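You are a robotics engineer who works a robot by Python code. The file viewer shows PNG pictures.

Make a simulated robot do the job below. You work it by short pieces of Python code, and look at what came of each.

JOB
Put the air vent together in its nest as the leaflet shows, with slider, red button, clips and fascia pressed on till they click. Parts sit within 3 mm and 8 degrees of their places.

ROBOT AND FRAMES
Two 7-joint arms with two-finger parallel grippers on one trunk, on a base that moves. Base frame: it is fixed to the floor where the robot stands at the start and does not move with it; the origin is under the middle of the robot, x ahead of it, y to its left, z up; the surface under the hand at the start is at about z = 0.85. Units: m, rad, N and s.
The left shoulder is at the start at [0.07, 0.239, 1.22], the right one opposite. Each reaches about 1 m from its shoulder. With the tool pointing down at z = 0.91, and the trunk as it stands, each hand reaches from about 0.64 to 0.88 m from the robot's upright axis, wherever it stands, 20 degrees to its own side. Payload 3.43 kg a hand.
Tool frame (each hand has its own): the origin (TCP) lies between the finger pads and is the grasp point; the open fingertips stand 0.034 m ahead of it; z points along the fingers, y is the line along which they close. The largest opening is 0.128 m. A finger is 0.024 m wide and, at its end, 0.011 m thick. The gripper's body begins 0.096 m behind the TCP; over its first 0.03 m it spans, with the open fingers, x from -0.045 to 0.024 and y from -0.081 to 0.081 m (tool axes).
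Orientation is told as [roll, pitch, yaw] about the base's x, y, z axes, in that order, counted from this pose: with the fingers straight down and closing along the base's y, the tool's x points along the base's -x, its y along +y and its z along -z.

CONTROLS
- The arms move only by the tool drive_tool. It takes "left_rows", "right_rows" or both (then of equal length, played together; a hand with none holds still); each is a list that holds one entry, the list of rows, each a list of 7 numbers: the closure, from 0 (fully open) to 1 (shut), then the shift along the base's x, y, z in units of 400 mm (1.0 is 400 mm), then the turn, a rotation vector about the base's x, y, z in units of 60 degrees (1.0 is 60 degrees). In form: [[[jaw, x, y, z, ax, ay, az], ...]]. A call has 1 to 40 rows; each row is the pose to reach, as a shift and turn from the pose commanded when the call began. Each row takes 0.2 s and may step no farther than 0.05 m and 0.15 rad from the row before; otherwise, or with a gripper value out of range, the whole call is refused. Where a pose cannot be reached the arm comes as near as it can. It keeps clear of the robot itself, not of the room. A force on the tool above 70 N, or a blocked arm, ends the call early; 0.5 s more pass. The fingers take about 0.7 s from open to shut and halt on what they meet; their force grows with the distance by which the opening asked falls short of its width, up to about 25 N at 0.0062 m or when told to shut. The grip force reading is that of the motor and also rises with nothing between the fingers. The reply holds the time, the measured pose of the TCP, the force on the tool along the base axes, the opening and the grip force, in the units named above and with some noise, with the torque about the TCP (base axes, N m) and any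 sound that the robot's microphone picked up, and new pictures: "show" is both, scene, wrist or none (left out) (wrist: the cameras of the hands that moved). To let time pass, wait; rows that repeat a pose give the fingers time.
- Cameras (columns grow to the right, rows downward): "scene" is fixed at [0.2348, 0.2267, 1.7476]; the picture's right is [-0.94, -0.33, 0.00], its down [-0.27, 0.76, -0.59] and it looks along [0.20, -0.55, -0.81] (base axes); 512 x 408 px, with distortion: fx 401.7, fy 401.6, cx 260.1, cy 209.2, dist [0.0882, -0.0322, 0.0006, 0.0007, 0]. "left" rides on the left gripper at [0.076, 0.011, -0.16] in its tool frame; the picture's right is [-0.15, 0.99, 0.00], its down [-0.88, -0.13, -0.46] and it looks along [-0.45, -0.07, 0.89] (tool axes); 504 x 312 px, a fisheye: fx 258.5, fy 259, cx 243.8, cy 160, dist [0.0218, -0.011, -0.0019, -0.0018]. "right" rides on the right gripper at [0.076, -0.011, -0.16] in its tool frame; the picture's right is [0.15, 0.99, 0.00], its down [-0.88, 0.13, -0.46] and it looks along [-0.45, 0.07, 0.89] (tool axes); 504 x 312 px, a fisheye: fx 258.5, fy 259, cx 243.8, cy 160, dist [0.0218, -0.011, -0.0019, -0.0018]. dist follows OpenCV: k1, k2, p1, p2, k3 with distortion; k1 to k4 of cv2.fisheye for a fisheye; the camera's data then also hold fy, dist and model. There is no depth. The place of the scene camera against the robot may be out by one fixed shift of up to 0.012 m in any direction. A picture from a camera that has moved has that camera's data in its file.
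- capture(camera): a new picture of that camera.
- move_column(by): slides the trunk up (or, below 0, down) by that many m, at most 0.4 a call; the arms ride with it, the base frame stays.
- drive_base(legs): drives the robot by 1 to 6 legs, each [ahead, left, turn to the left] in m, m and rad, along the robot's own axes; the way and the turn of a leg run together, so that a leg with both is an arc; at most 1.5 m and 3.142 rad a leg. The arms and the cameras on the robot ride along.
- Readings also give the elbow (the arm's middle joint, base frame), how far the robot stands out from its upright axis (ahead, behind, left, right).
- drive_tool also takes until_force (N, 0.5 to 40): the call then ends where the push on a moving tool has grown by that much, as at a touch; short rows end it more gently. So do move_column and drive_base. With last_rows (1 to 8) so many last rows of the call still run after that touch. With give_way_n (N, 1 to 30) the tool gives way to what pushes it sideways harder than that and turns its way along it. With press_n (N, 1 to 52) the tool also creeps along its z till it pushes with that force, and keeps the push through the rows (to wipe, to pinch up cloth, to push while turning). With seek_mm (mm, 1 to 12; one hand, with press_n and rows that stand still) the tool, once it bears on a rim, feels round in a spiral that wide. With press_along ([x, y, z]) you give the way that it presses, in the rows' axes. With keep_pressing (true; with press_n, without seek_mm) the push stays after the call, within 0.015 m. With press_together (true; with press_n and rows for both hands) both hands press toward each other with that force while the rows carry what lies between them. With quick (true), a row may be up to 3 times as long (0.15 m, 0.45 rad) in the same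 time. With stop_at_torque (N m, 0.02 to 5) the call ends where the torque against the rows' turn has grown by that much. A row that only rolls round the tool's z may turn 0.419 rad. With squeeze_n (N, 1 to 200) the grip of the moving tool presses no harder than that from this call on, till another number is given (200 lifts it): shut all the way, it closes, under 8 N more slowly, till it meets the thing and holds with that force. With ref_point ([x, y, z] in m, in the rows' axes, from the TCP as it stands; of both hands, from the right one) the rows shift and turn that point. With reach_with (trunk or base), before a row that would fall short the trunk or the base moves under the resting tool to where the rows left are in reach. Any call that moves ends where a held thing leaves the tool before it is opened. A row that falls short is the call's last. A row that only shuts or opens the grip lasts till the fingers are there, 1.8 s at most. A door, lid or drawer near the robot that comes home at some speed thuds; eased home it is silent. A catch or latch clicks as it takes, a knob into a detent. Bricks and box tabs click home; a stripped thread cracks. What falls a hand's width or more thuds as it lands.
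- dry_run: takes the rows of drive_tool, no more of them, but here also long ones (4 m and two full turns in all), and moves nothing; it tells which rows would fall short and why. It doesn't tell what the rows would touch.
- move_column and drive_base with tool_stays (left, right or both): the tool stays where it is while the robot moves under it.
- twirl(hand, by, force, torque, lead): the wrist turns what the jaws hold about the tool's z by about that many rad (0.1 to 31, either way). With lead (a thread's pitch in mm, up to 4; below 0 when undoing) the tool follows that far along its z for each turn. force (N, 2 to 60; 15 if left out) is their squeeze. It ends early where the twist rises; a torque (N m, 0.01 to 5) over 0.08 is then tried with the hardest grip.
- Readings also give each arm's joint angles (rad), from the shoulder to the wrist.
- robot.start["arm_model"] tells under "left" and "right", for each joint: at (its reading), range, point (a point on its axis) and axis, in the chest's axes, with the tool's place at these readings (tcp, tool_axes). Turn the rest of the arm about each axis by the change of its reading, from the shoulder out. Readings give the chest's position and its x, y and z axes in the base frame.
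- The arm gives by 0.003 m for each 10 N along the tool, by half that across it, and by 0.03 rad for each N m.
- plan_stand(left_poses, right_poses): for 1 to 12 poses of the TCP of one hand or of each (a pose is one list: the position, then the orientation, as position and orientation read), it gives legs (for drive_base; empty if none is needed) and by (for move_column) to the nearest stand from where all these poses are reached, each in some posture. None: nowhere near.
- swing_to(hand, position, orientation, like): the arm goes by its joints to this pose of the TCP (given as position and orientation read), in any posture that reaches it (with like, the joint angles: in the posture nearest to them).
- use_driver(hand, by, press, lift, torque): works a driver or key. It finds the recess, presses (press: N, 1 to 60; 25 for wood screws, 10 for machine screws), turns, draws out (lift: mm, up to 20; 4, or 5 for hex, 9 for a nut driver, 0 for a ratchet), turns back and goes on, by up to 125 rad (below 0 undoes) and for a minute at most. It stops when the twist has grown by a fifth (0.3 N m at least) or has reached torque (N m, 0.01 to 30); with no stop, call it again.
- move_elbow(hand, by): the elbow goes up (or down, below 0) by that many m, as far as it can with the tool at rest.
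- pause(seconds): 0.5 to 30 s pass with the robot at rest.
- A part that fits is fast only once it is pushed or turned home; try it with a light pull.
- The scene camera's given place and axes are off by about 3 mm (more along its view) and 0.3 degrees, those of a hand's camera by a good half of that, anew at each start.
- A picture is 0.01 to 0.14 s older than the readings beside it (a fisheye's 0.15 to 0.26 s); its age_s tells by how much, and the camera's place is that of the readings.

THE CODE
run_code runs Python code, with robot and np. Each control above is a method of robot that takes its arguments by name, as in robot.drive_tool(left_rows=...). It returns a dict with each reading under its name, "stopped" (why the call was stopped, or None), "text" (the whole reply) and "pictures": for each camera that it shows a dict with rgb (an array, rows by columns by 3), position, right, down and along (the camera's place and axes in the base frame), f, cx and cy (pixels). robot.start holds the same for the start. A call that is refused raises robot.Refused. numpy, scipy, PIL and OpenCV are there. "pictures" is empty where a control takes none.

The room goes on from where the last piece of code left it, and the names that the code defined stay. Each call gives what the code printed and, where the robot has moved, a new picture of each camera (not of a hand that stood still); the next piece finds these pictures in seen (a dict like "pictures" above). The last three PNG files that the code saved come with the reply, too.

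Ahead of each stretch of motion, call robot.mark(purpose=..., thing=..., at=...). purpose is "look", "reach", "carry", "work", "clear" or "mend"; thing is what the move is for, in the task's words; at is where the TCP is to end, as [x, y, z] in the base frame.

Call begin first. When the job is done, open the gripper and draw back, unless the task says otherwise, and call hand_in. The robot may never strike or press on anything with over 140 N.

Request:
begin()

```text
The code runs in /workdir/runs/start0.
clock: 0.0
left_position: [0.5859, -0.1011, 1.1437]
left_orientation: [0.003, -0.001, 0.0]
left_wrist_force: [-0.5, 0.5, 0.6]
left_moment: [0.0, -0.01, -0.02]
left_width: 0.1278
left_grip_force: 0.0
left_joint angles: [1.799, 0.033, -1.449, 1.384, -1.37, 1.735, -1.759]
left_elbow: [0.4878, 0.2221, 1.3204]
right_position: [0.3803, -0.468, 1.2118]
right_orientation: [0.002, 0.001, -0.001]
right_wrist_force: [0.5, -1.5, 0.5]
right_moment: [0.0, 0.01, -0.01]
right_width: 0.1278
right_grip_force: 0.0
right_joint angles: [0.161, 2.145, 0.082, 2.1, -0.955, 1.494, -2.66]
right_elbow: [0.0655, -0.5986, 1.4574]
trunk travel left (down, up): [-0.7, 0.24]
robot x, y, heading: [-0.0016, 0.0002, 0.0]
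stands out: [0.631, 0.299, 0.302, 0.688]
chest position: [0.0045, -0.0035, 1.22]
chest axes: [[1.0, 0.0, -0.0033], [0.0, 1.0, 0.0021], [0.0033, -0.0021, 1.0]]
at 0 s; pictures: scene, right, left
```

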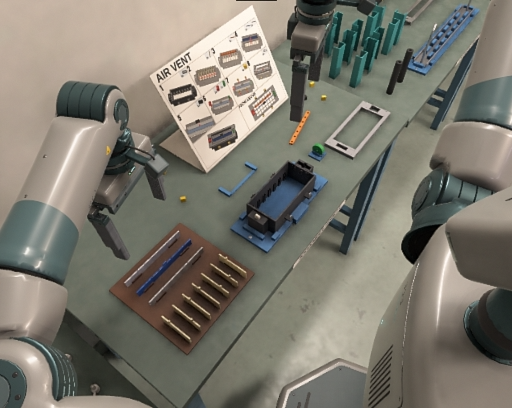

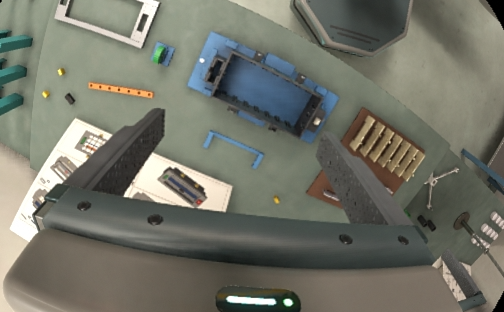

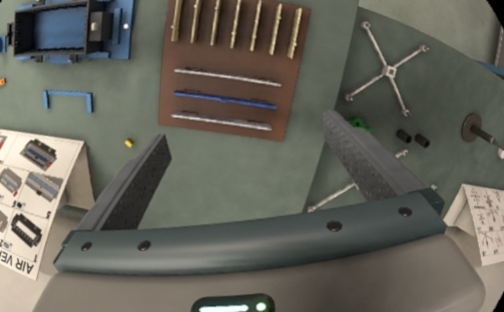

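```python
import numpy as np, cv2
from PIL import Image
print(robot.start.keys())
for k,v in robot.start['pictures'].items():
    print(k,{kk:(vv if kk!='rgb' else vv.shape) for kk,vv in v.items()})
print(robot.start['arm_model'])
def up(img,box,s,name):
    x0,y0,x1,y1=box
    c=img[y0:y1,x0:x1]
    Image.fromarray(c).resize((int((x1-x0)*s),int((y1-y0)*s)),Image.BICUBIC).save(name)
P=robot.start['pictures']
up(P['scene']['rgb'],(140,0,310,180),6,'a.png')
up(P['scene']['rgb'],(100,140,340,370),5,'b.png')
up(P['scene']['rgb'],(260,0,500,200),5,'c.png')
```

```text
dict_keys(['stopped', 'text', 'clock', 'left_position', 'left_orientation', 'left_wrist_force', 'left_moment', 'left_width', 'left_grip_force', 'left_joint angles', 'left_elbow', 'right_position', 'right_orientation', 'right_wrist_force', 'right_moment', 'right_width', 'right_grip_force', 'right_joint angles', 'right_elbow', 'trunk travel left (down, up)', 'robot x, y, heading', 'stands out', 'chest position', 'chest axes', 'pictures', 'arm_model'])
scene {'position': array([0.2348, 0.2267, 1.7476]), 'right': array([-0.943 , -0.3329,  0.    ]), 'down': array([-0.2694,  0.7632, -0.5874]), 'along': array([ 0.1955, -0.5539, -0.8093]), 'f': 401.7, 'cx': 260.1, 'cy': 209.2, 'fy': 401.6, 'dist': array([ 0.0882, -0.0322,  0.0006,  0.0007,  0.    ]), 'model': 'radial', 'age_s': 0.119, 'rgb': (408, 512, 3)}
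right {'position': array([ 0.3033, -0.4786,  1.3714]), 'right': array([-0.1464,  0.9892,  0.0029]), 'down': array([0.8806, 0.1289, 0.456 ]), 'along': array([ 0.4506,  0.0693, -0.89  ]), 'f': 258.5, 'cx': 243.8, 'cy': 160.0, 'fy': 259.0, 'dist': array([ 0.0218, -0.011 , -0.0019, -0.0018]), 'model': 'fisheye', 'age_s': 0.205, 'rgb': (312, 504, 3)}
left {'position': array([ 0.5074, -0.0894,  1.3045]), 'right': array([0.146 , 0.9893, 0.0017]), 'down': array([ 0.8811, -0.1307,  0.4545]), 'along': array([ 0.45  , -0.0648, -0.8907]), 'f': 258.5, 'cx': 243.8, 'cy': 160.0, 'fy': 259.0, 'dist': array([ 0.0218, -0.011 , -0.0019, -0.0018]), 'model': 'fisheye', 'age_s': 0.22, 'rgb': (312, 504, 3)}
{'left': {'at': [1.79961, 0.03334, -1.4495, 1.38457, -1.36921, 1.73521, -1.75982], 'range': [[-1.15192, 2.96706], [-0.40143, 2.56563], [-2.56563, 2.56563], [0.03491, 2.51327], [-2.86234, 2.86234], [-2.00713, 2.00713], [-3.00197, 3.00197]], 'point': [[0.066, 0.1658, 0.0002], [0.066, 0.242, 0.0001], [0.191, 0.2463, 0.0296], [0.4828, 0.2241, 0.1027], [0.5339, 0.1269, 0.1274], [0.576, -0.0948, 0.1658], [0.5763, -0.095, 0.1108]], 'axis': [[0.0, -1.0, 0.0021], [-0.23, 0.002, 0.9732], [-0.9726, -0.0338, -0.2298], [0.2322, -0.123, -0.9649], [-0.1843, 0.9685, -0.1678], [0.9822, 0.1877, 0.005], [-0.0057, 0.0032, 1.0]], 'slides': [False, False, False, False, False, False, False], 'tcp': [0.5774, -0.0956, -0.0702], 'tool_axes': [[-1.0, 0.0002, -0.0057], [0.0002, 1.0, -0.0032], [0.0057, -0.0032, -1.0]]}, 'right': {'at': [0.16074, 2.14553, 0.08168, 2.09911, -0.95452, 1.49487, -2.66058], 'range': [[-1.15192, 2.96706], [-0.40143, 2.56563], [-2.56563, 2.56563], [0.03491, 2.51327], [-2.86234, 2.86234], [-2.00713, 2.00713], [-3.00197, 3.00197]], 'point': [[0.066, -0.1607, 0.0009], [0.066, -0.2369, 0.0011], [0.0546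, -0.3446, 0.0702], [0.0597, -0.5945, 0.2391], [0.1684, -0.5677, 0.2503], [0.3708, -0.4621, 0.2337], [0.3712, -0.4623, 0.1787]], 'axis': [[0.0, -1.0, 0.0021], [-0.9866, -0.0003, -0.1633], [-0.0888, -0.8382, 0.538], [-0.2172, 0.5435, 0.8108], [0.8843, 0.4613, -0.0723], [-0.4628, 0.8864, -0.0053], [0.0056, -0.003, -1.0]], 'slides': [False, False, False, False, False, False, False], 'tcp': [0.3722, -0.4628, -0.0023], 'tool_axes': [[-1.0, -0.0001, -0.0056], [-0.0001, 1.0, -0.003], [0.0056, -0.003, -1.0]]}}
at 0 s; pictures: a.png, b.png, c.png
```

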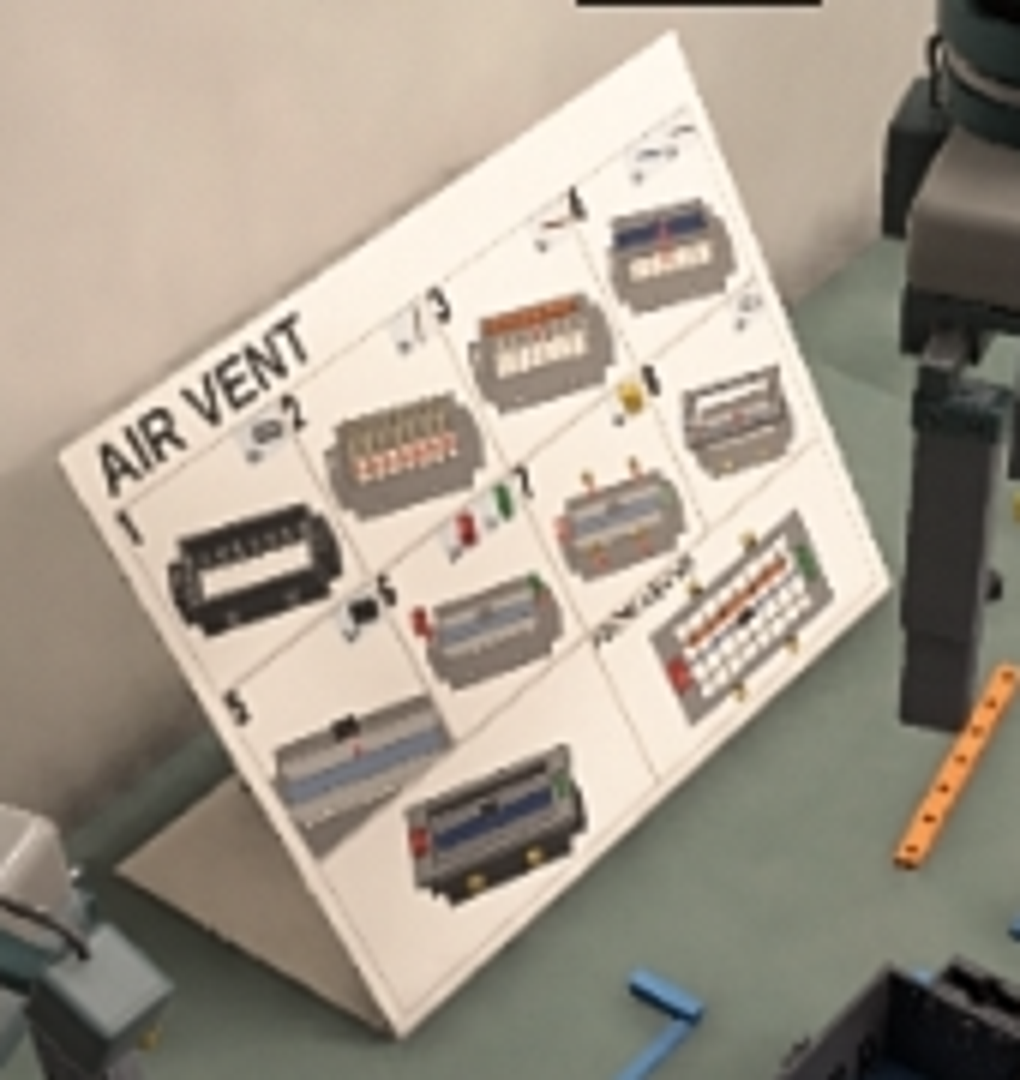

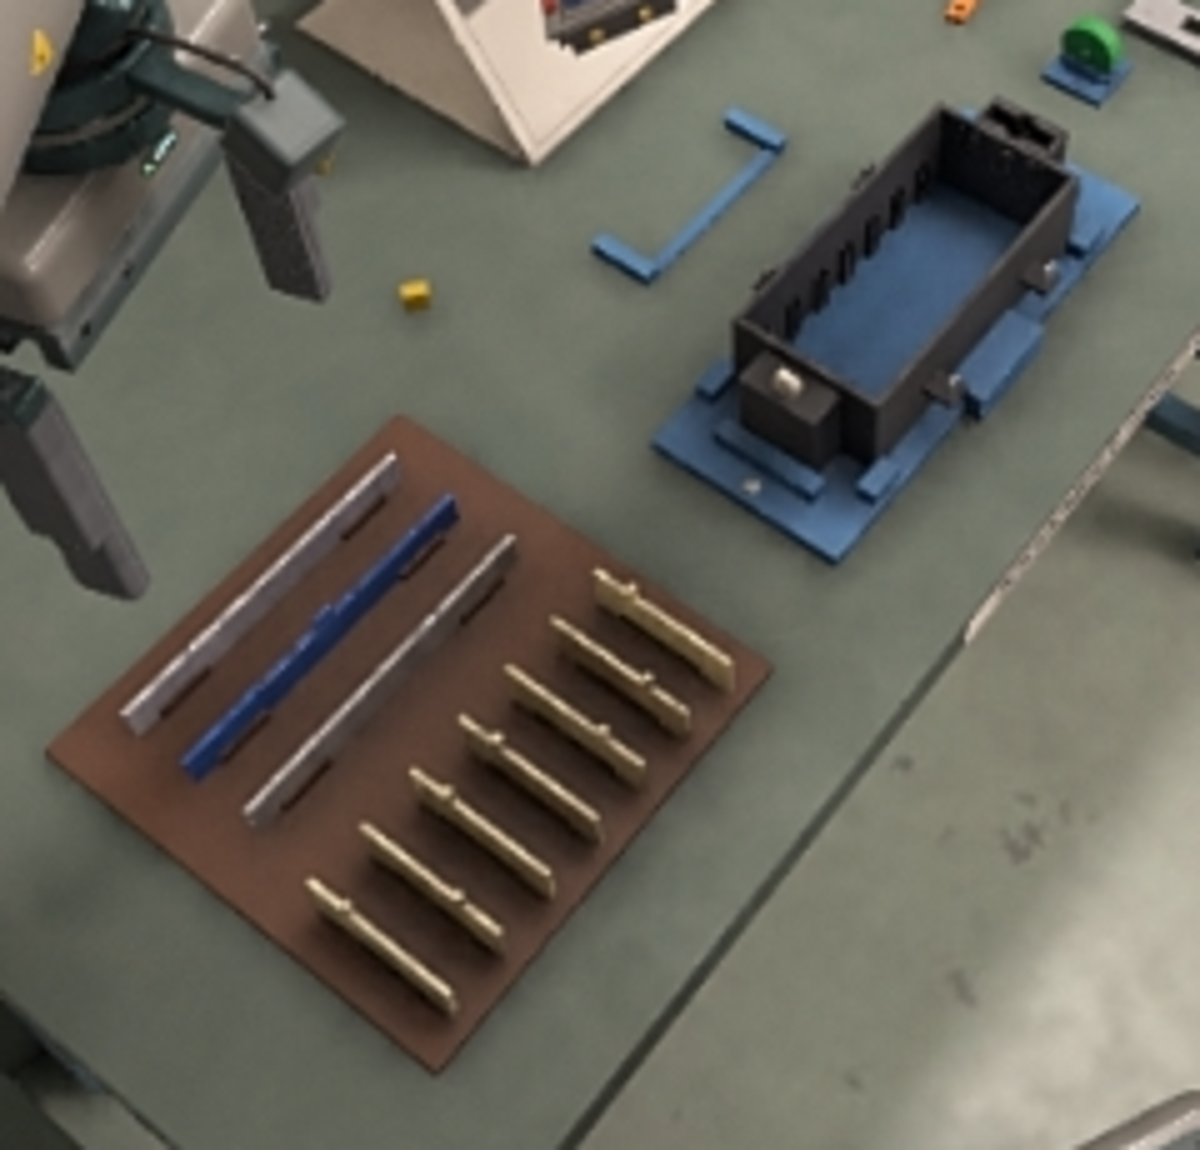

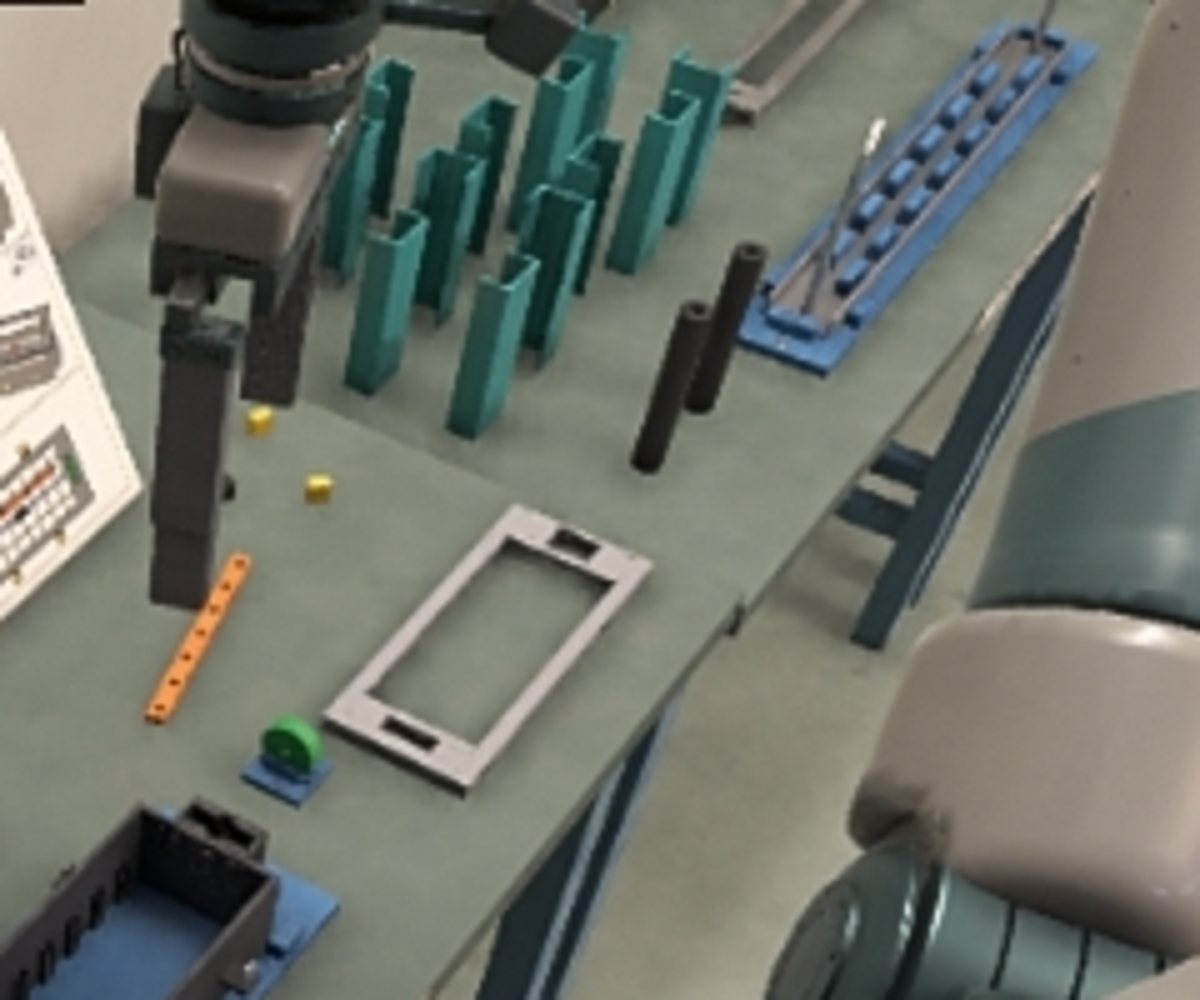

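```python
import time
def cap(cam,n=1):
    ims=[]
    for i in range(n):
        r=robot.capture(camera=cam)
        p=r['pictures'][cam]
        ims.append(p['rgb'].astype(np.float32))
    p=dict(p); p['rgb']=np.clip(np.mean(ims,0)+0.5,0,255).astype(np.uint8); p['ims']=ims
    return p
t=time.time()
S0=cap('scene',8); L0=cap('left',8); R0=cap('right',8)
print(time.time()-t)
print(np.std(S0['ims'],0).mean(), np.std(L0['ims'],0).mean(), np.std(R0['ims'],0).mean())
def up(img,box,s,name):
    x0,y0,x1,y1=box
    c=img[y0:y1,x0:x1]
    Image.fromarray(c).resize((int((x1-x0)*s),int((y1-y0)*s)),Image.LANCZOS).save(name)
up(L0['rgb'],(0,0,330,300),4,'a.png')
up(R0['rgb'],(0,0,250,270),4.5,'b.png')
up(R0['rgb'],(170,20,450,240),4.5,'c.png')
```

```text
13.863260746002197
0.6897703 4.7951226 3.647125
at 0 s; pictures: a.png, b.png, c.png
```

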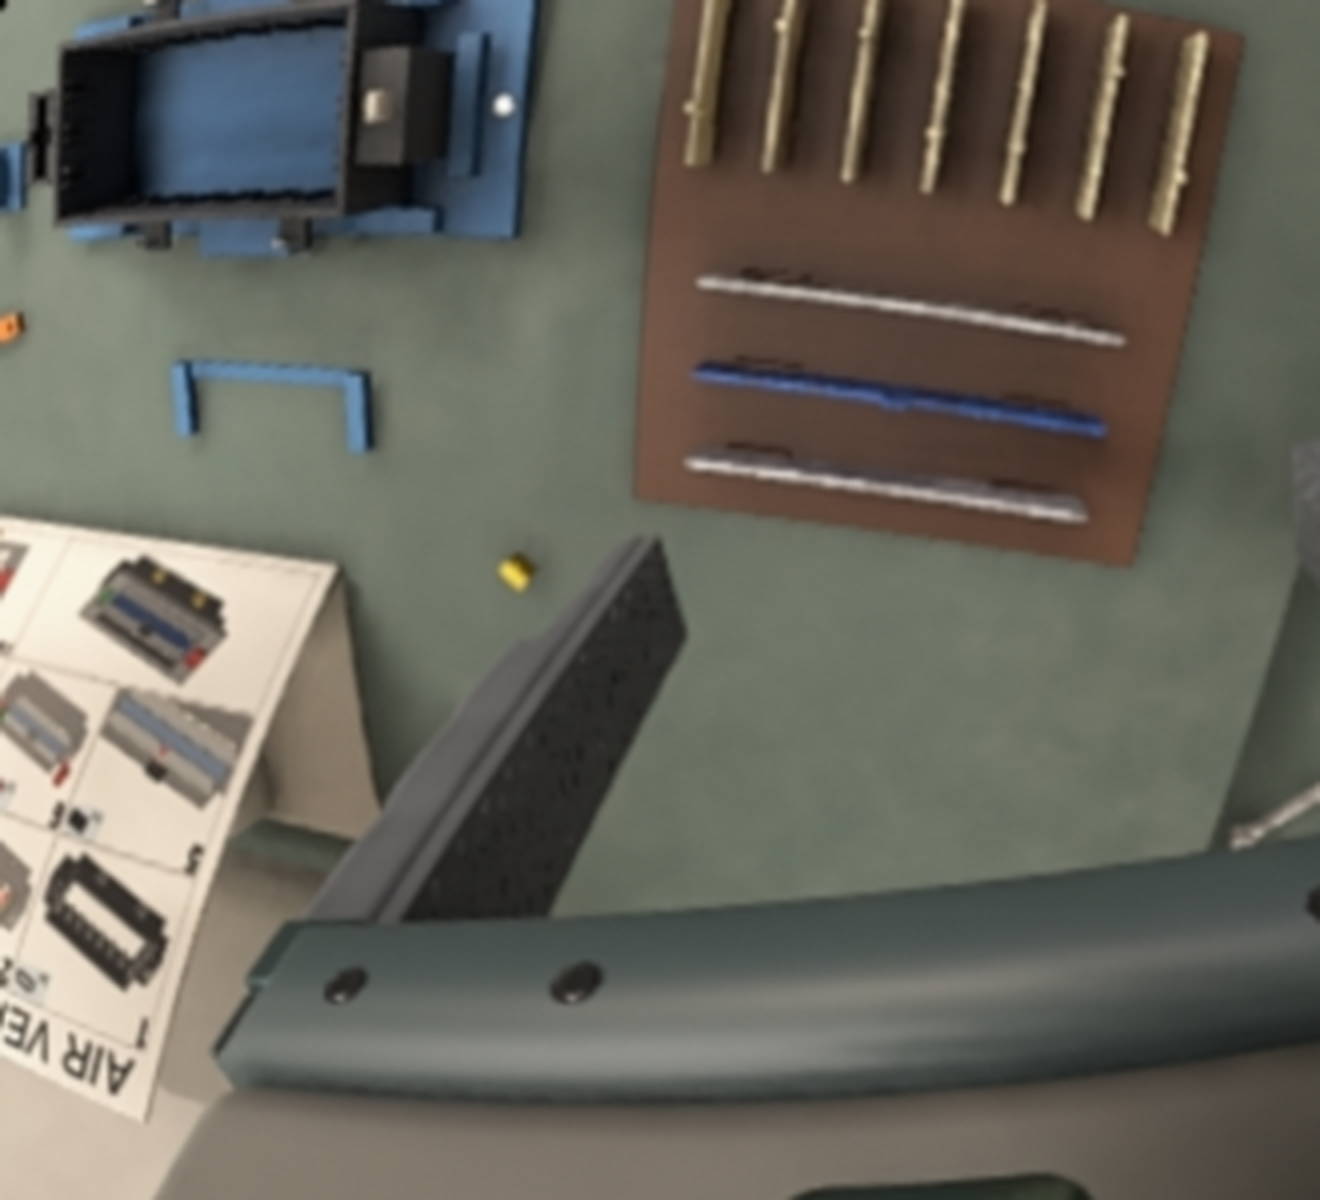

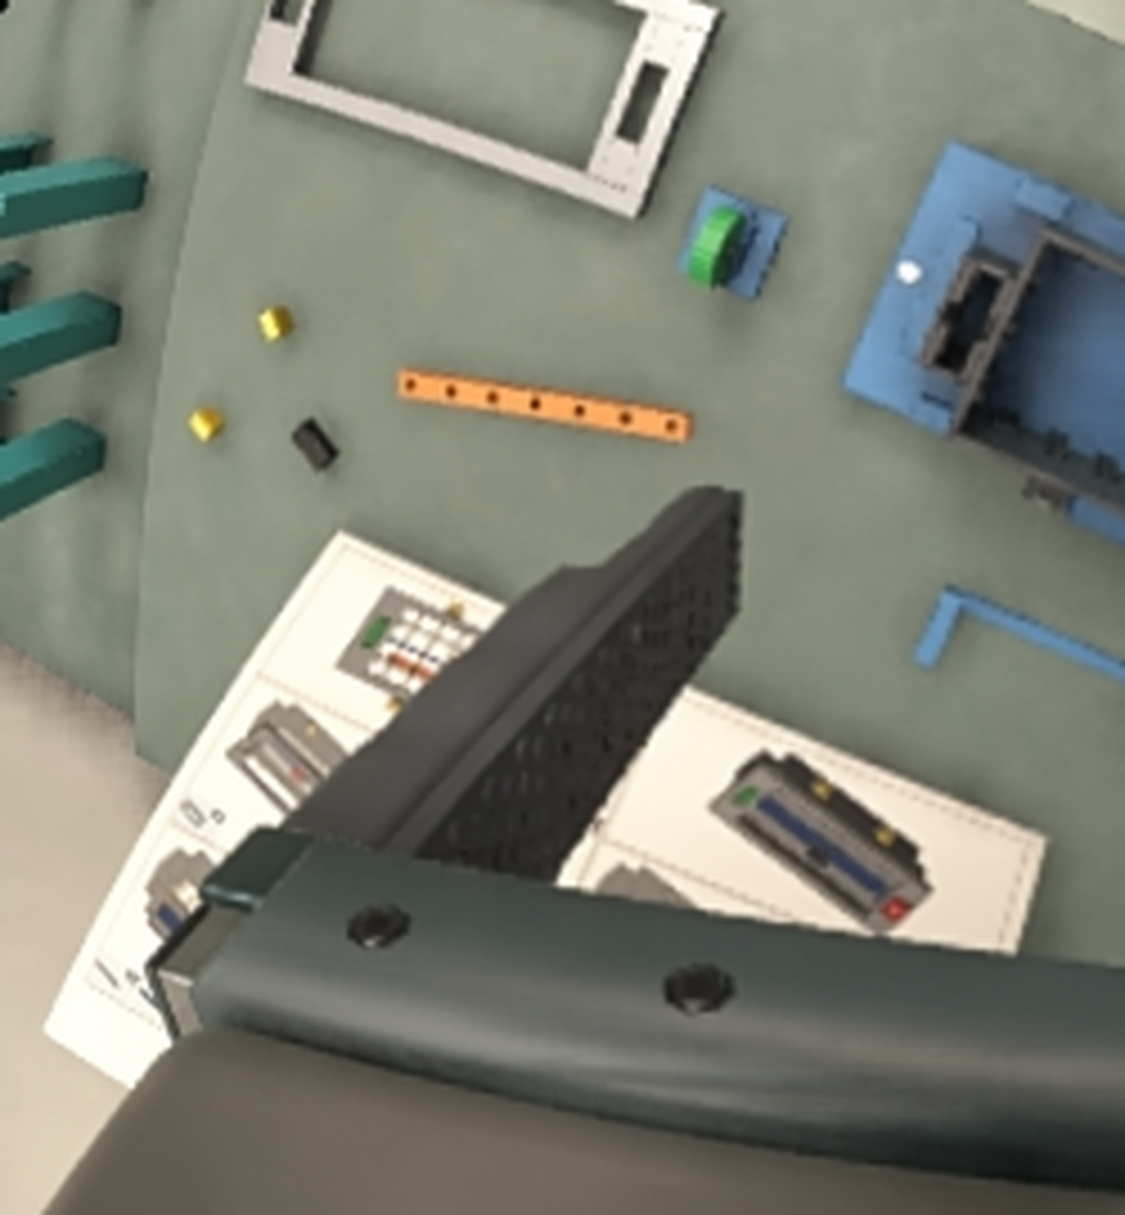

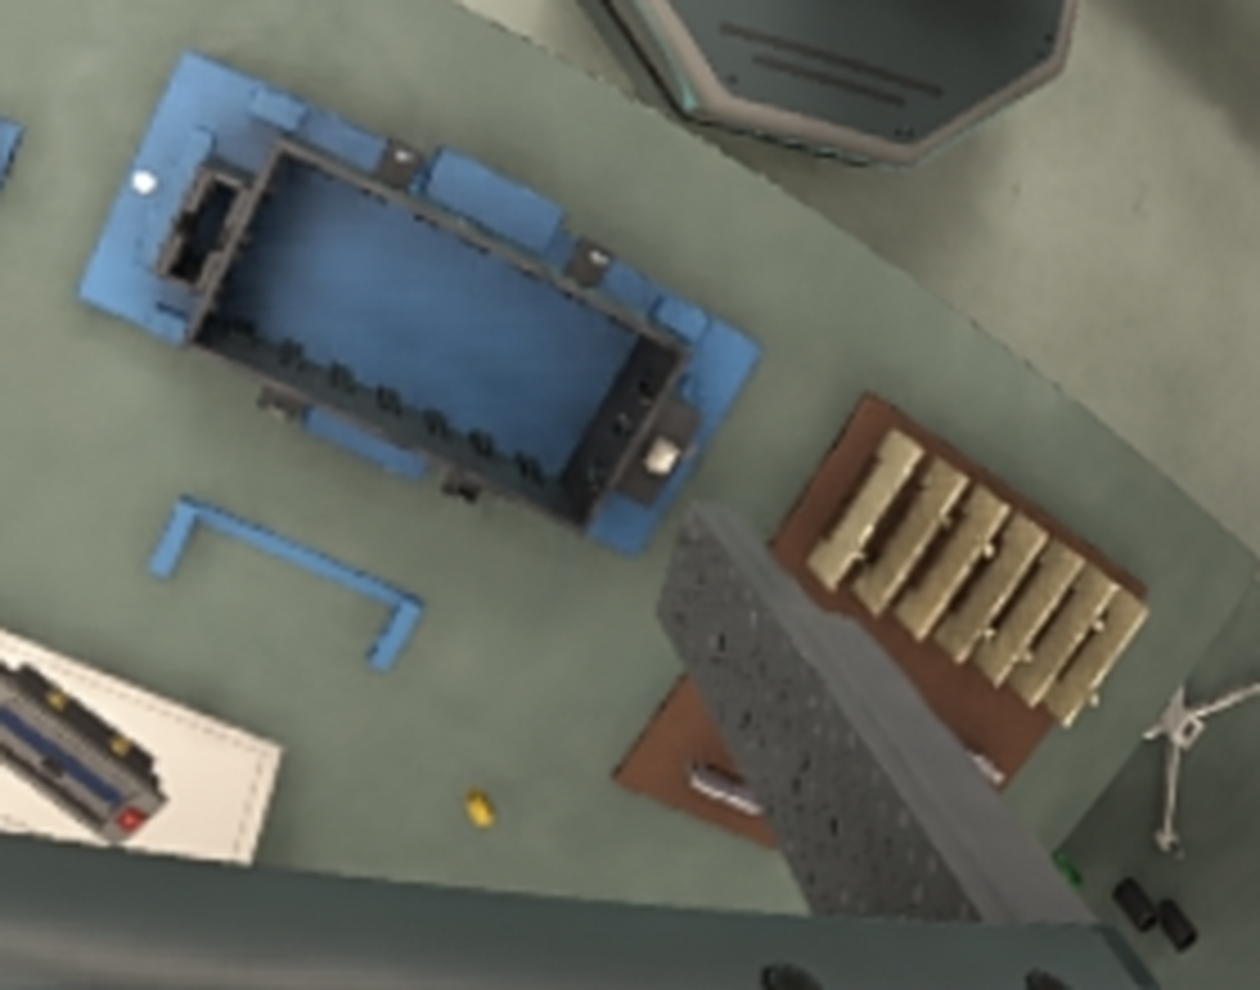

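```python
def Rcam(p):
    R=np.array([p['right'],p['down'],p['along']],float)
    U,_,Vt=np.linalg.svd(R); return U@Vt
def proj(p,X):
    X=np.asarray(X,float); sh=X.shape[:-1]; X=X.reshape(-1,3)
    c=(X-p['position'])@Rcam(p).T
    d=p['dist']
    if p['model']=='fisheye':
        r=np.hypot(c[:,0],c[:,1]); th=np.arctan2(r,c[:,2]); t2=th*th
        td=th*(1+d[0]*t2+d[1]*t2**2+d[2]*t2**3+d[3]*t2**4)
        s=td/np.maximum(r,1e-12); x=c[:,0]*s; y=c[:,1]*s
    else:
        a=c[:,0]/c[:,2]; b=c[:,1]/c[:,2]; r2=a*a+b*b
        k=1+d[0]*r2+d[1]*r2**2+d[4]*r2**3
        x=a*k+2*d[2]*a*b+d[3]*(r2+2*a*a); y=b*k+d[2]*(r2+2*b*b)+2*d[3]*a*b
    return np.stack([p['f']*x+p['cx'],p['fy']*y+p['cy']],-1).reshape(sh+(2,))
def ray(p,uv):
    uv=np.asarray(uv,float).reshape(-1,2)
    x=(uv[:,0]-p['cx'])/p['f']; y=(uv[:,1]-p['cy'])/p['fy']; d=p['dist']
    if p['model']=='fisheye':
        td=np.hypot(x,y); th=td.copy()
        for i in range(20):
            t2=th*th; th=td/(1+d[0]*t2+d[1]*t2**2+d[2]*t2**3+d[3]*t2**4)
        s=np.sin(th)/np.maximum(td,1e-12); c=np.stack([x*s,y*s,np.cos(th)],-1)
    else:
        K=np.array([[p['f'],0,p['cx']],[0,p['fy'],p['cy']],[0,0,1]])
        u=cv2.undistortPoints(uv.reshape(-1,1,2),K,np.array(d,float)).reshape(-1,2)
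        c=np.c_[u,np.ones(len(u))]; c/=np.linalg.norm(c,axis=1)[:,None]
    return c@Rcam(p)
def onz(p,uv,z):
    d=ray(p,uv); t=(z-p['position'][2])/d[:,2]
    o=p['position']+d*t[:,None]
    return o[0] if len(o)==1 else o
def tri(obs):
    A=np.zeros((3,3)); b=np.zeros(3)
    for p,uv in obs:
        d=ray(p,uv)[0]; M=np.eye(3)-np.outer(d,d); A+=M; b+=M@p['position']
    X=np.linalg.solve(A,b)
    return X,[np.round(proj(p,X)-np.array(uv),2) for p,uv in obs]
def planeimg(p,o,ex,ey,w,h,res):
    # o centre; ex picture right; ey picture down
    u=(np.arange(int(w/res))+0.5)*res-w/2; v=(np.arange(int(h/res))+0.5)*res-h/2
    U,V=np.meshgrid(u,v)
    X=np.array(o)+U[...,None]*np.array(ex)+V[...,None]*np.array(ey)
    m=proj(p,X).astype(np.float32)
    return cv2.remap(p['rgb'],m[...,0],m[...,1],cv2.INTER_CUBIC)
for nm,obs in {
 'nest corner nearL':[(S0,(100+835/5-.5,140+560/5-.5)),(R0,(170+762/4.5-.5,20+348/4.5-.5))],
 'nest corner farL':[(S0,(100+653/5-.5,140+440/5-.5)),(R0,(170+636/4.5-.5,20+553/4.5-.5)),(L0,(517/4-.5,237/4-.5))],
 'clip1':[(S0,(100+416/5-.5,140+294/5-.5)),(R0,(170+480/4.5-.5,20+808/4.5-.5)),(L0,(516/4-.5,571/4-.5))],
 'tray far R':[(S0,(100+400/5-.5,140+414/5-.5)),(R0,(170+613/4.5-.5,20+778/4.5-.5)),(L0,(636/4-.5,496/4-.5))],
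 'tray near R':[(S0,(100+772/5-.5,140+667/5-.5)),(R0,(170+868/4.5-.5,20+393/4.5-.5))],
 'tray far L':[(S0,(100+47/5-.5,140+752/5-.5)),(L0,(1134/4-.5,568/4-.5))],
 'tray near L':[(S0,(100+436/5-.5,140+1072/5-.5)),(L0,(1245/4-.5,36/4-.5))],
 'leaf BL':[(S0,(100+532/5-.5,140+165/5-.5)),(R0,(170+283/4.5-.5,20+748/4.5-.5)),(L0,(337/4-.5,567/4-.5))],
 'leaf BR':[(S0,(140+892/6-.5,583/6-.5)),(R0,(340/4.5-.5,532/4.5-.5))],
 'leaf TR':[(S0,(140+673/6-.5,30/6-.5)),(R0,(45/4.5-.5,1028/4.5-.5))],
 'leaf TL':[(S0,(140+58/6-.5,455/6-.5)),(L0,(146/4-.5,1120/4-.5))],
 'peg':[(S0,(100+788/5-.5,140+375/5-.5)),(R0,(170+660/4.5-.5,20+458/4.5-.5)),(L0,(372/4-.5,104/4-.5))],
 }.items():
    X,e=tri(obs); print(nm,X.round(4),e)
```

```text
nest corner nearL [ 0.3887 -0.2625  0.8575] [array([0.57, 0.22]), array([-0.13,  0.71])]
nest corner farL [ 0.5024 -0.2978  0.8562] [array([0.64, 1.03]), array([-0.23,  1.23]), array([-0.85,  0.09])]
clip1 [ 0.6612 -0.3443  0.8578] [array([1.12, 0.84]), array([-0.24,  1.03]), array([0.04, 0.62])]
tray far R [ 0.6368 -0.2725  0.8509] [array([1.23, 0.86]), array([-0.18,  1.03]), array([-0.02,  0.73])]
tray near R [ 0.3997 -0.1982  0.8517] [array([0.51, 0.21]), array([-0.12,  0.59])]
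tray far L [ 0.7076 -0.0424  0.8557] [array([0.59, 0.16]), array([0.23, 0.68])]
tray near L [0.4705 0.031  0.855 ] [array([ 0.51, -0.14]), array([0.44, 0.48])]
leaf BL [ 0.6409 -0.4555  0.8539] [array([1.07, 0.89]), array([-0.35,  1.29]), array([0.  , 0.39])]
leaf BR [ 0.5108 -0.8482  0.866 ] [array([0.89, 0.77]), array([-0.47,  1.6 ])]
leaf TR [ 0.6655 -0.9159  1.1077] [array([-0.04,  1.88]), array([-1.64,  1.24])]
leaf TL [ 0.7999 -0.5213  1.1025] [array([0.51, 0.03]), array([0.45, 0.5 ])]
peg [ 0.4334 -0.32    0.9196] [array([0.88, 0.91]), array([0.1 , 0.99]), array([-0.85,  0.88])]
at 0 s; pictures: none, as the robot has not moved
```

```python
th=np.radians(-17.1)
ef=np.array([np.cos(th),np.sin(th),0]); el=np.array([-np.sin(th),np.cos(th),0])
o=np.array([0.52,-0.45,0.852])
ims=[planeimg(p,o,-el,-ef,1.2,0.6,0.001) for p in (S0,L0,R0)]
Image.fromarray(np.vstack(ims)).save('a.png')
# leaflet
src=np.float32([[140+58/6-.5,455/6-.5],[140+673/6-.5,30/6-.5],[140+892/6-.5,583/6-.5],[140+400/6-.5,1040/6-.5]])
W,H=1480,1050
M=cv2.getPerspectiveTransform(src,np.float32([[0,0],[W,0],[W,H],[0,H]]))
Image.fromarray(cv2.warpPerspective(S0['rgb'],M,(W,H),flags=cv2.INTER_LANCZOS4)).save('b.png')
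```

```text
at 0 s; pictures: a.png, b.png
```

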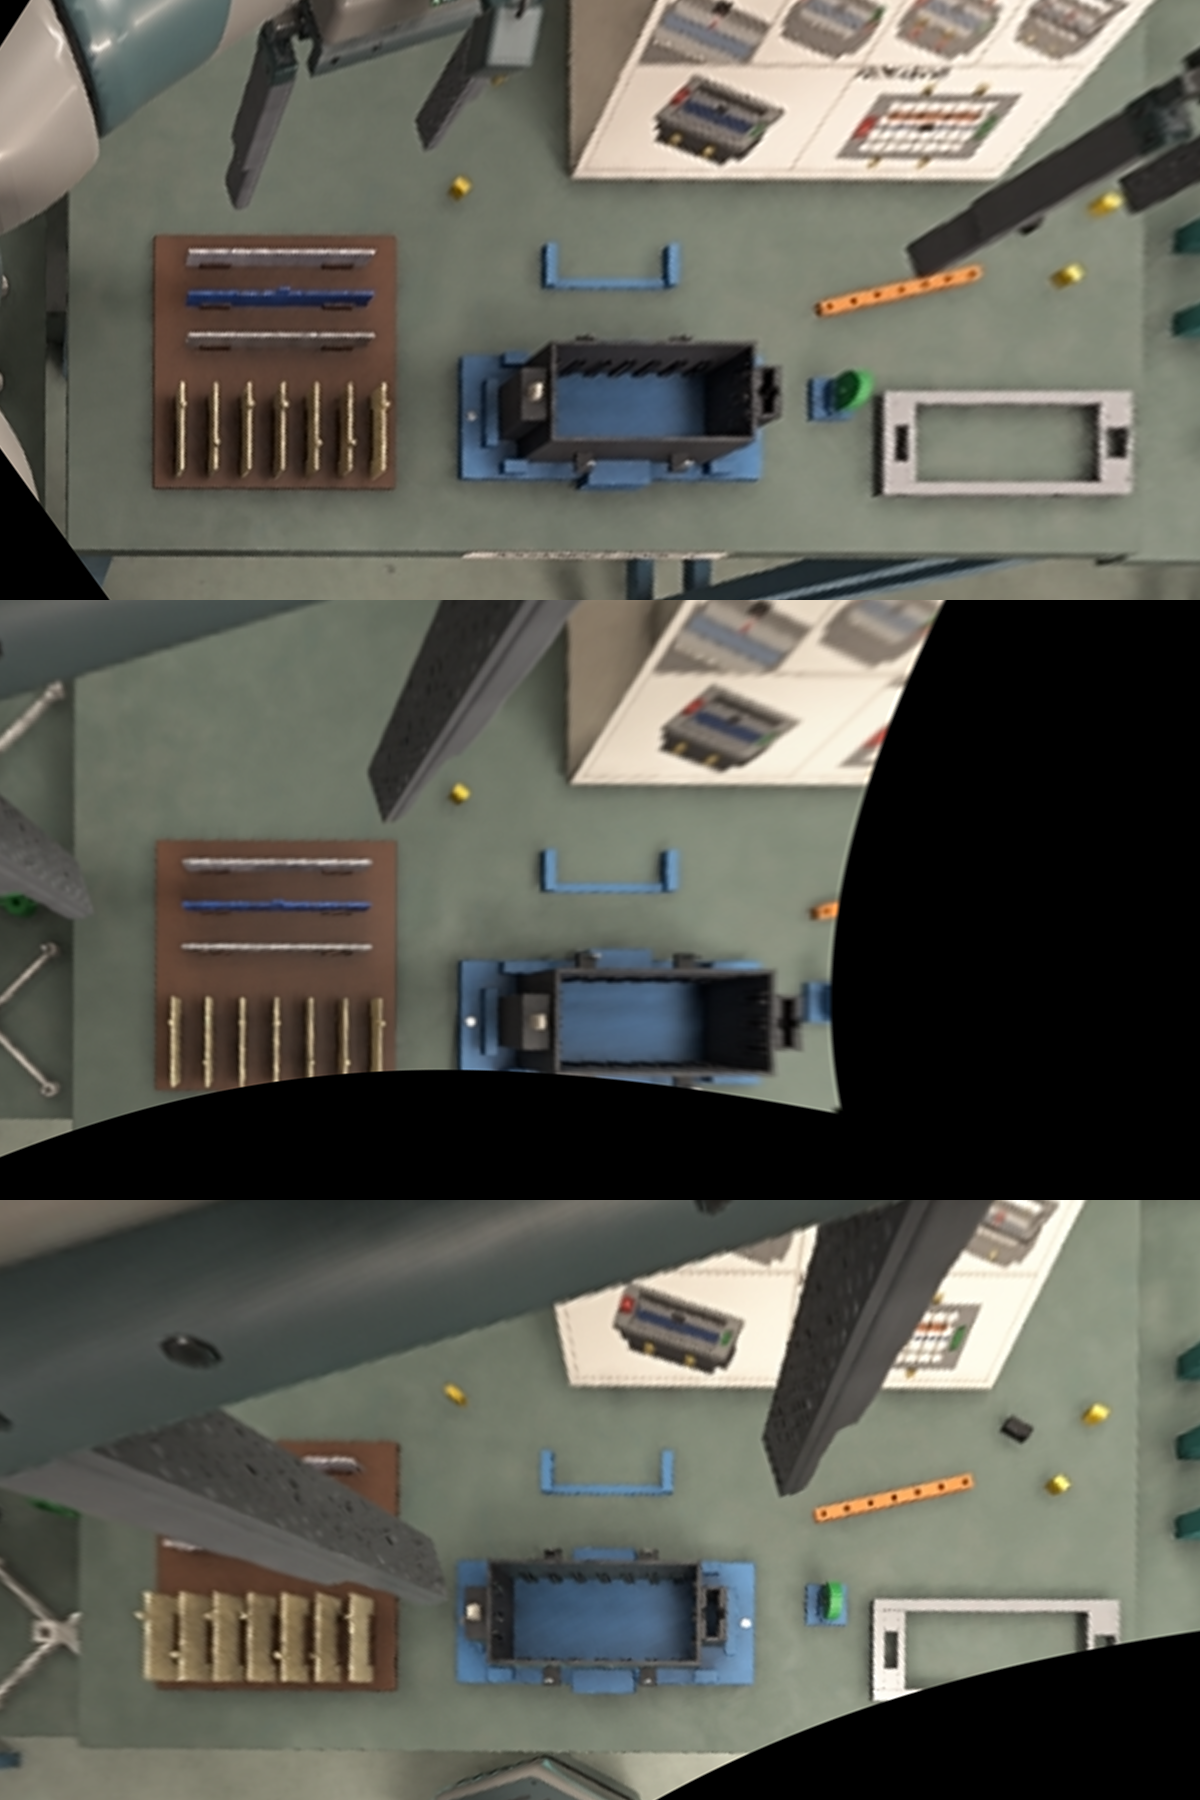

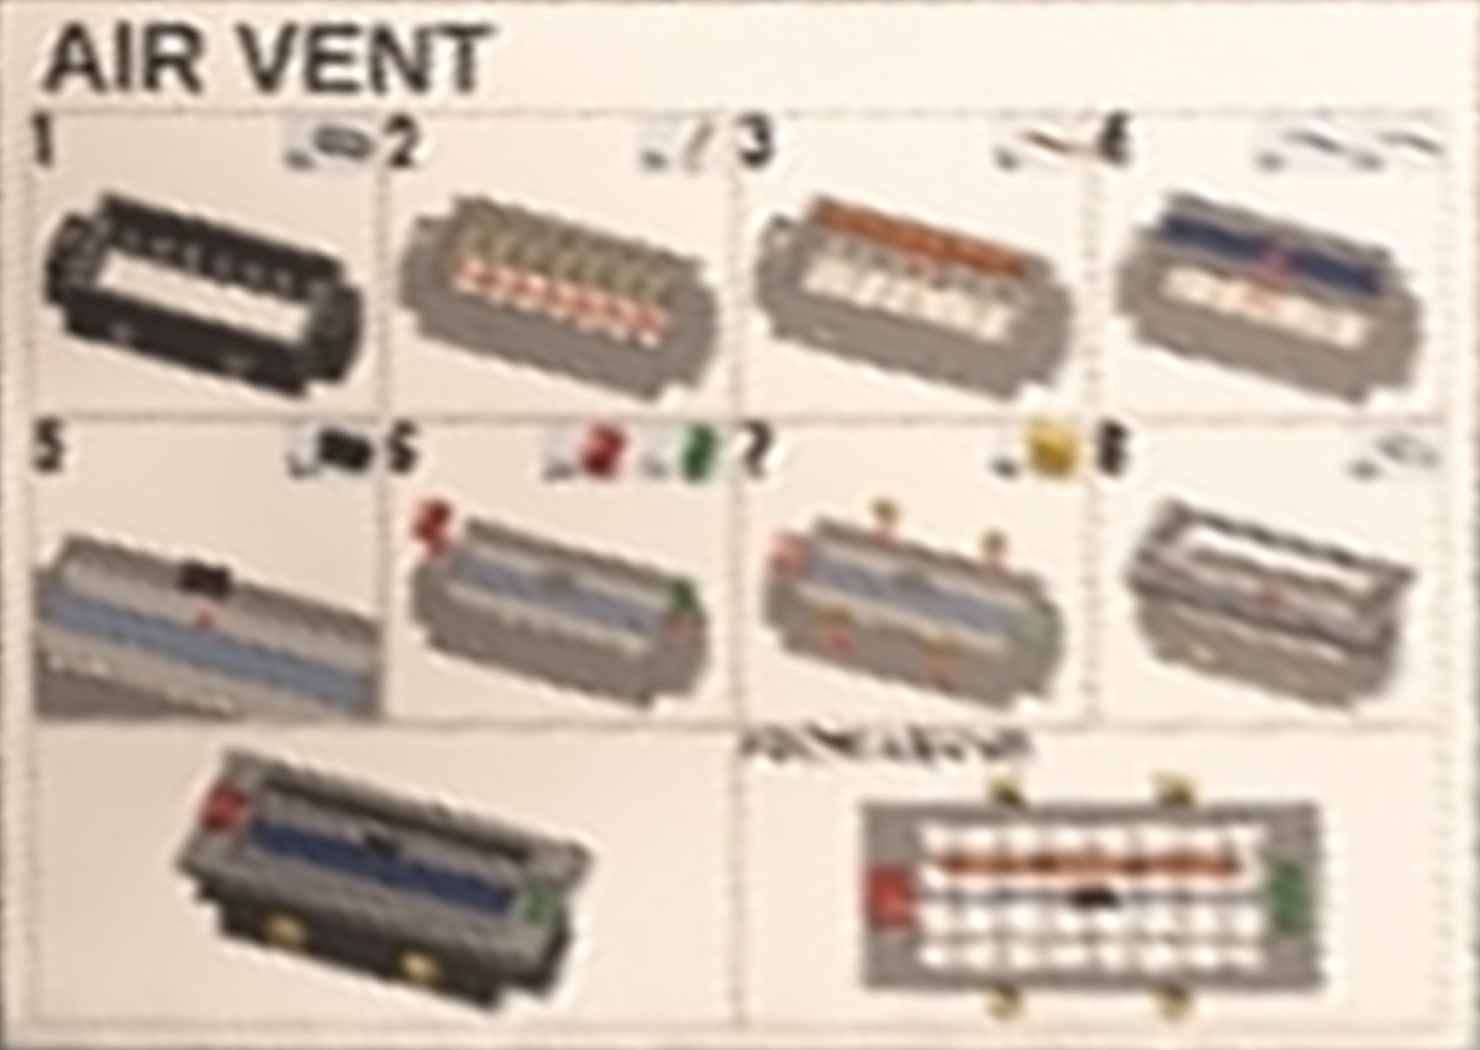

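```python
from scipy.spatial.transform import Rotation as Rot
from scipy.optimize import least_squares
AM=robot.start['arm_model']
R0tool=np.diag([-1.,1,-1])
def rpy2R(rpy): return Rot.from_euler('xyz',rpy).as_matrix()@R0tool
def R2rpy(R): return Rot.from_matrix(R@R0tool.T).as_euler('xyz')
def fk(hand,q,chest=np.array([0.0045,-0.0035,1.22]),CA=np.eye(3),full=False):
    m=AM[hand]; R=np.eye(3); t=np.zeros(3); pts=[]
    for i in range(7):
        a=np.array(m['axis'][i]); a/=np.linalg.norm(a); p=np.array(m['point'][i])
        pts.append(CA.T@(R@p+t)+chest)
        Ri=Rot.from_rotvec(a*(q[i]-m['at'][i])).as_matrix()
        t=t+R@(p-Ri@p); R=R@Ri
    P=CA.T@(R@np.array(m['tcp'])+t)+chest; RR=CA.T@R@np.array(m['tool_axes']).T
    return (P,RR,np.array(pts)) if full else (P,RR)
st=robot.start
for h in ('left','right'):
    P_,R_=fk(h,st[h+'_joint angles'],np.array(st['chest position']),np.array(st['chest axes'])); print(P_,R2rpy(R_),st[h+'_position'])
def T2B(a,b,z=0): # bench coords: a toward far, b toward left
    return a*ef+b*el+np.array([0,0,z])
def B2T(X): X=np.asarray(X); return np.stack([X@ef,X@el,X[...,2]],-1)
def mappx(u,v): return B2T(o+(u*0.001-0.6)*(-el)+(v*0.001-0.3)*(-ef))
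for n,(u,v) in dict(nest=(607,420),v1=(180,440),v7=(382,440),slat=(278,305),clip1=(459,190),clip4=(497,85),link=(893,297),wheel=(828,402),fascia=(997,448),slider=(1015,230),clip2=(1058,285),clip3=(1095,213)).items():
    m=mappx(u,v); print(n,m.round(3),T2B(*m).round(3))
print(robot.plan_stand(left_poses=[[0.47,-0.15,0.9,0,0,th],[0.41,-0.42,0.9,0,0,th]]))
print(robot.plan_stand(right_poses=[[0.47,-0.15,0.9,0,0,th],[0.41,-0.42,0.9,0,0,th],[0.27,-0.78,0.89,0,0,th]]))
```

```text
[ 0.58182904 -0.09919448  1.14756432] [-0.00170238 -0.0025407   0.0008585 ] [0.5859, -0.1011, 1.1437]
[ 0.37677477 -0.46603994  1.21537508] [-0.00061568 -0.0033399   0.00053652] [0.3803, -0.468, 1.2118]
nest [ 0.509 -0.284  0.852] [ 0.403 -0.421  0.852]
v1 [0.489 0.143 0.852] [ 0.51  -0.007  0.852]
v7 [ 0.489 -0.059  0.852] [ 0.45  -0.2    0.852]
slat [0.624 0.045 0.852] [ 0.61  -0.141  0.852]
clip1 [ 0.739 -0.136  0.852] [ 0.667 -0.348  0.852]
clip4 [ 0.844 -0.174  0.852] [ 0.756 -0.415  0.852]
link [ 0.632 -0.57   0.852] [ 0.437 -0.731  0.852]
wheel [ 0.527 -0.505  0.852] [ 0.355 -0.638  0.852]
fascia [ 0.481 -0.674  0.852] [ 0.262 -0.786  0.852]
slider [ 0.699 -0.692  0.852] [ 0.465 -0.867  0.852]
clip2 [ 0.644 -0.735  0.852] [ 0.4   -0.892  0.852]
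clip3 [ 0.716 -0.772  0.852] [ 0.458 -0.949  0.852]
{'stopped': None, 'text': 'legs: [[0.075, -0.15, 0.0]]\nby: 0.0', 'legs': [[0.075, -0.15, 0.0]], 'by': 0.0, 'pictures': {}}
{'stopped': None, 'text': 'legs: []\nby: 0.0', 'legs': [], 'by': 0.0, 'pictures': {}}
at 0 s; pictures: scene
```

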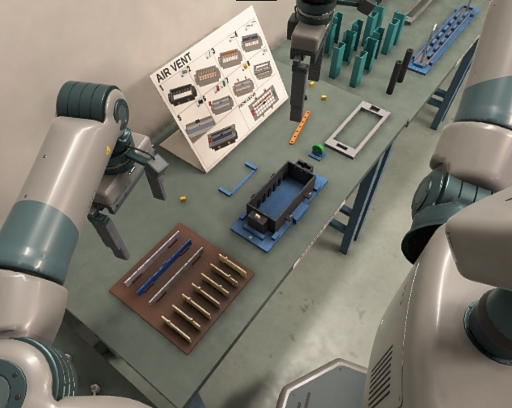

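```python
def Rz(a): return Rot.from_euler('z',a).as_matrix()
def ik(hand,P,R,q0,chest,CA,w=0.02):
    rg=np.array(AM[hand]['range']); q0=np.clip(q0,rg[:,0]+1e-3,rg[:,1]-1e-3)
    mid=rg.mean(1); half=(rg[:,1]-rg[:,0])/2
    def f(q):
        p,r=fk(hand,q,chest,CA)
        return np.r_[(p-P)*10,Rot.from_matrix(r@R.T).as_rotvec()*2,w*(q-q0)*np.array([1,1,1,.2,.2,.2,.05]),0.01*((q-mid)/half)**9]
    s=least_squares(f,q0,bounds=(rg[:,0],rg[:,1]))
    p,r,pts=fk(hand,s.x,chest,CA,True)
    return s.x,np.linalg.norm(p-P),pts[3]
print('leg foot',B2T(onz(S0,(347,255),0.0)),B2T(onz(S0,(415,128),0.0)))
for a0,b0,dz in ((0.03,-0.28,0),(0.03,-0.28,0.08)):
    chest=T2B(a0,b0,1.22+dz); CA=Rz(th).T
    print('stand',a0,b0,dz)
    for hand,lst in (('left',[('v1',.489,.143,.9,0),('v7',.489,-.06,.9,0),('v7f',.489,-.06,.9,180),('nestR',.509,-.36,.91,0),('nestRf',.509,-.36,.91,180),('nestUp',.509,-.28,1.0,0),('slat',.624,.045,.9,90),('nest90',.509,-.28,.93,90),('clip4',.844,-.174,.886,0)]),
                     ('right',[('link',.632,-.57,.886,-90),('link',.632,-.57,.886,90),('nest',.509,-.28,.92,-90),('nest',.509,-.28,.92,90),('fascia',.481,-.674,.89,-90),('clip3',.716,-.772,.886,0),('wheel',.527,-.505,.9,0)])):
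        for n,a,b,z,yw in lst:
            q,e,elb=ik(hand,T2B(a,b,z),rpy2R([0,0,th+np.radians(yw)]),np.array(st[hand+'_joint angles']),chest,CA)
            print(hand,n,yw,q.round(2),round(e,4),B2T(elb).round(2))
```

```text
leg foot [ 0.40175177 -0.76428507  0.        ] [ 5.13059013e-01 -1.80321097e+00 -2.22044605e-16]
stand 0.03 -0.28 0
left v1 0 [ 1.5   1.29 -1.74  2.11 -1.71  1.38 -2.31] 0.0 [0.24 0.37 1.2 ]
left v7 0 [ 1.5   0.85 -1.76  2.23 -1.75  1.42 -1.74] 0.0 [0.4  0.26 1.19]
left v7f 180 [ 1.5   0.85 -1.76  2.23 -1.75  1.42  1.4 ] 0.0 [0.4  0.26 1.19]
left nestR 0 [ 1.51  0.11 -1.71  1.81 -1.66  1.45 -1.43] 0.0 [ 0.52 -0.03  1.19]
left nestRf 180 [ 1.51  0.11 -1.71  1.81 -1.66  1.45  1.71] 0.0 [ 0.52 -0.03  1.19]
left nestUp 0 [ 1.63  0.3  -1.6   1.99 -1.52  1.53 -1.46] 0.0 [0.51 0.06 1.25]
left slat 90 [ 1.5   0.9  -1.7   1.76 -1.65  1.4  -0.7 ] 0.0 [0.39 0.28 1.2 ]
left nest90 90 [ 1.54  0.3  -1.69  1.98 -1.65  1.46  0.11] 0.0 [0.51 0.06 1.2 ]
left clip4 0 [ 1.43 -0.05 -1.51  0.3  -1.67  1.46 -2.8 ] 0.0 [ 0.52 -0.09  1.16]
right link -90 [-1.15  2.57  0.57  1.74 -1.24  0.8  -0.73] 0.0 [ 0.44 -0.74  1.35]
right link 90 [-1.07  2.57  0.4   2.04 -2.02  0.56 -3.  ] 0.0231 [ 0.43 -0.74  1.37]
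right nest -90 [-1.15  2.57  0.92  2.24 -1.59  0.7   0.01] 0.0915 [ 0.44 -0.73  1.36]
right nest 90 [-1.15  2.57  0.92  2.28 -1.69  0.7  -3.  ] 0.0908 [ 0.44 -0.73  1.36]
right fascia -90 [-0.85  2.34  0.16  2.16 -1.54  0.63 -0.59] 0.0 [ 0.34 -0.82  1.4 ]
right clip3 0 [-1.15  2.52  0.29  1.28 -0.79  0.78 -3.  ] 0.0107 [ 0.43 -0.76  1.34]
right wheel 0 [-1.1   2.57  0.62  2.12 -1.53  0.81 -1.81] 0.0 [ 0.44 -0.73  1.37]
stand 0.03 -0.28 0.08
left v1 0 [ 1.4   1.24 -1.85  2.04 -1.83  1.21 -2.29] 0.0 [0.26 0.36 1.26]
left v7 0 [ 1.4   0.81 -1.87  2.16 -1.91  1.3  -1.73] 0.0 [0.41 0.25 1.24]
left v7f 180 [ 1.4   0.81 -1.86  2.16 -1.91  1.3   1.41] 0.0 [0.41 0.25 1.24]
left nestR 0 [ 1.39  0.09 -1.79  1.75 -1.79  1.37 -1.45] 0.0 [ 0.52 -0.03  1.22]
left nestRf 180 [ 1.39  0.09 -1.79  1.75 -1.79  1.37  1.69] 0.0 [ 0.52 -0.03  1.22]
left nestUp 0 [ 1.53  0.29 -1.71  1.97 -1.66  1.45 -1.46] 0.0 [0.51 0.06 1.28]
left slat 90 [ 1.4   0.87 -1.78  1.7  -1.72  1.26 -0.7 ] 0.0 [0.39 0.27 1.24]
left nest90 90 [ 1.43  0.28 -1.79  1.92 -1.78  1.38  0.1 ] 0.0 [0.51 0.05 1.24]
left clip4 0 [ 1.33 -0.1  -1.5   0.17 -1.71  1.32 -2.86] 0.0056 [ 0.51 -0.11  1.2 ]
right link -90 [-1.15  2.57  0.39  1.82 -1.35  0.49 -0.65] 0.0406 [ 0.44 -0.74  1.42]
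right link 90 [-1.15  2.57  0.33  1.97 -2.11  0.4  -3.  ] 0.0352 [ 0.44 -0.74  1.42]
right nest -90 [-1.15  2.57  0.75  2.25 -1.74  0.52  0.05] 0.1319 [ 0.44 -0.73  1.43]
right nest 90 [-1.15  2.57  0.74  2.27 -1.82  0.52 -3.  ] 0.1315 [ 0.44 -0.73  1.43]
right fascia -90 [-1.08  2.4   0.17  2.08 -1.76  0.49 -0.4 ] 0.0 [ 0.39 -0.8   1.43]
right clip3 0 [ 0.95  0.75 -0.82  1.06 -2.1   1.6  -3.  ] 0.0001 [ 0.38 -0.79  1.13]
right wheel 0 [-1.15  2.57  0.47  2.11 -1.71  0.57 -1.74] 0.0294 [ 0.44 -0.74  1.43]
at 0 s; pictures: none, as the robot has not moved
```

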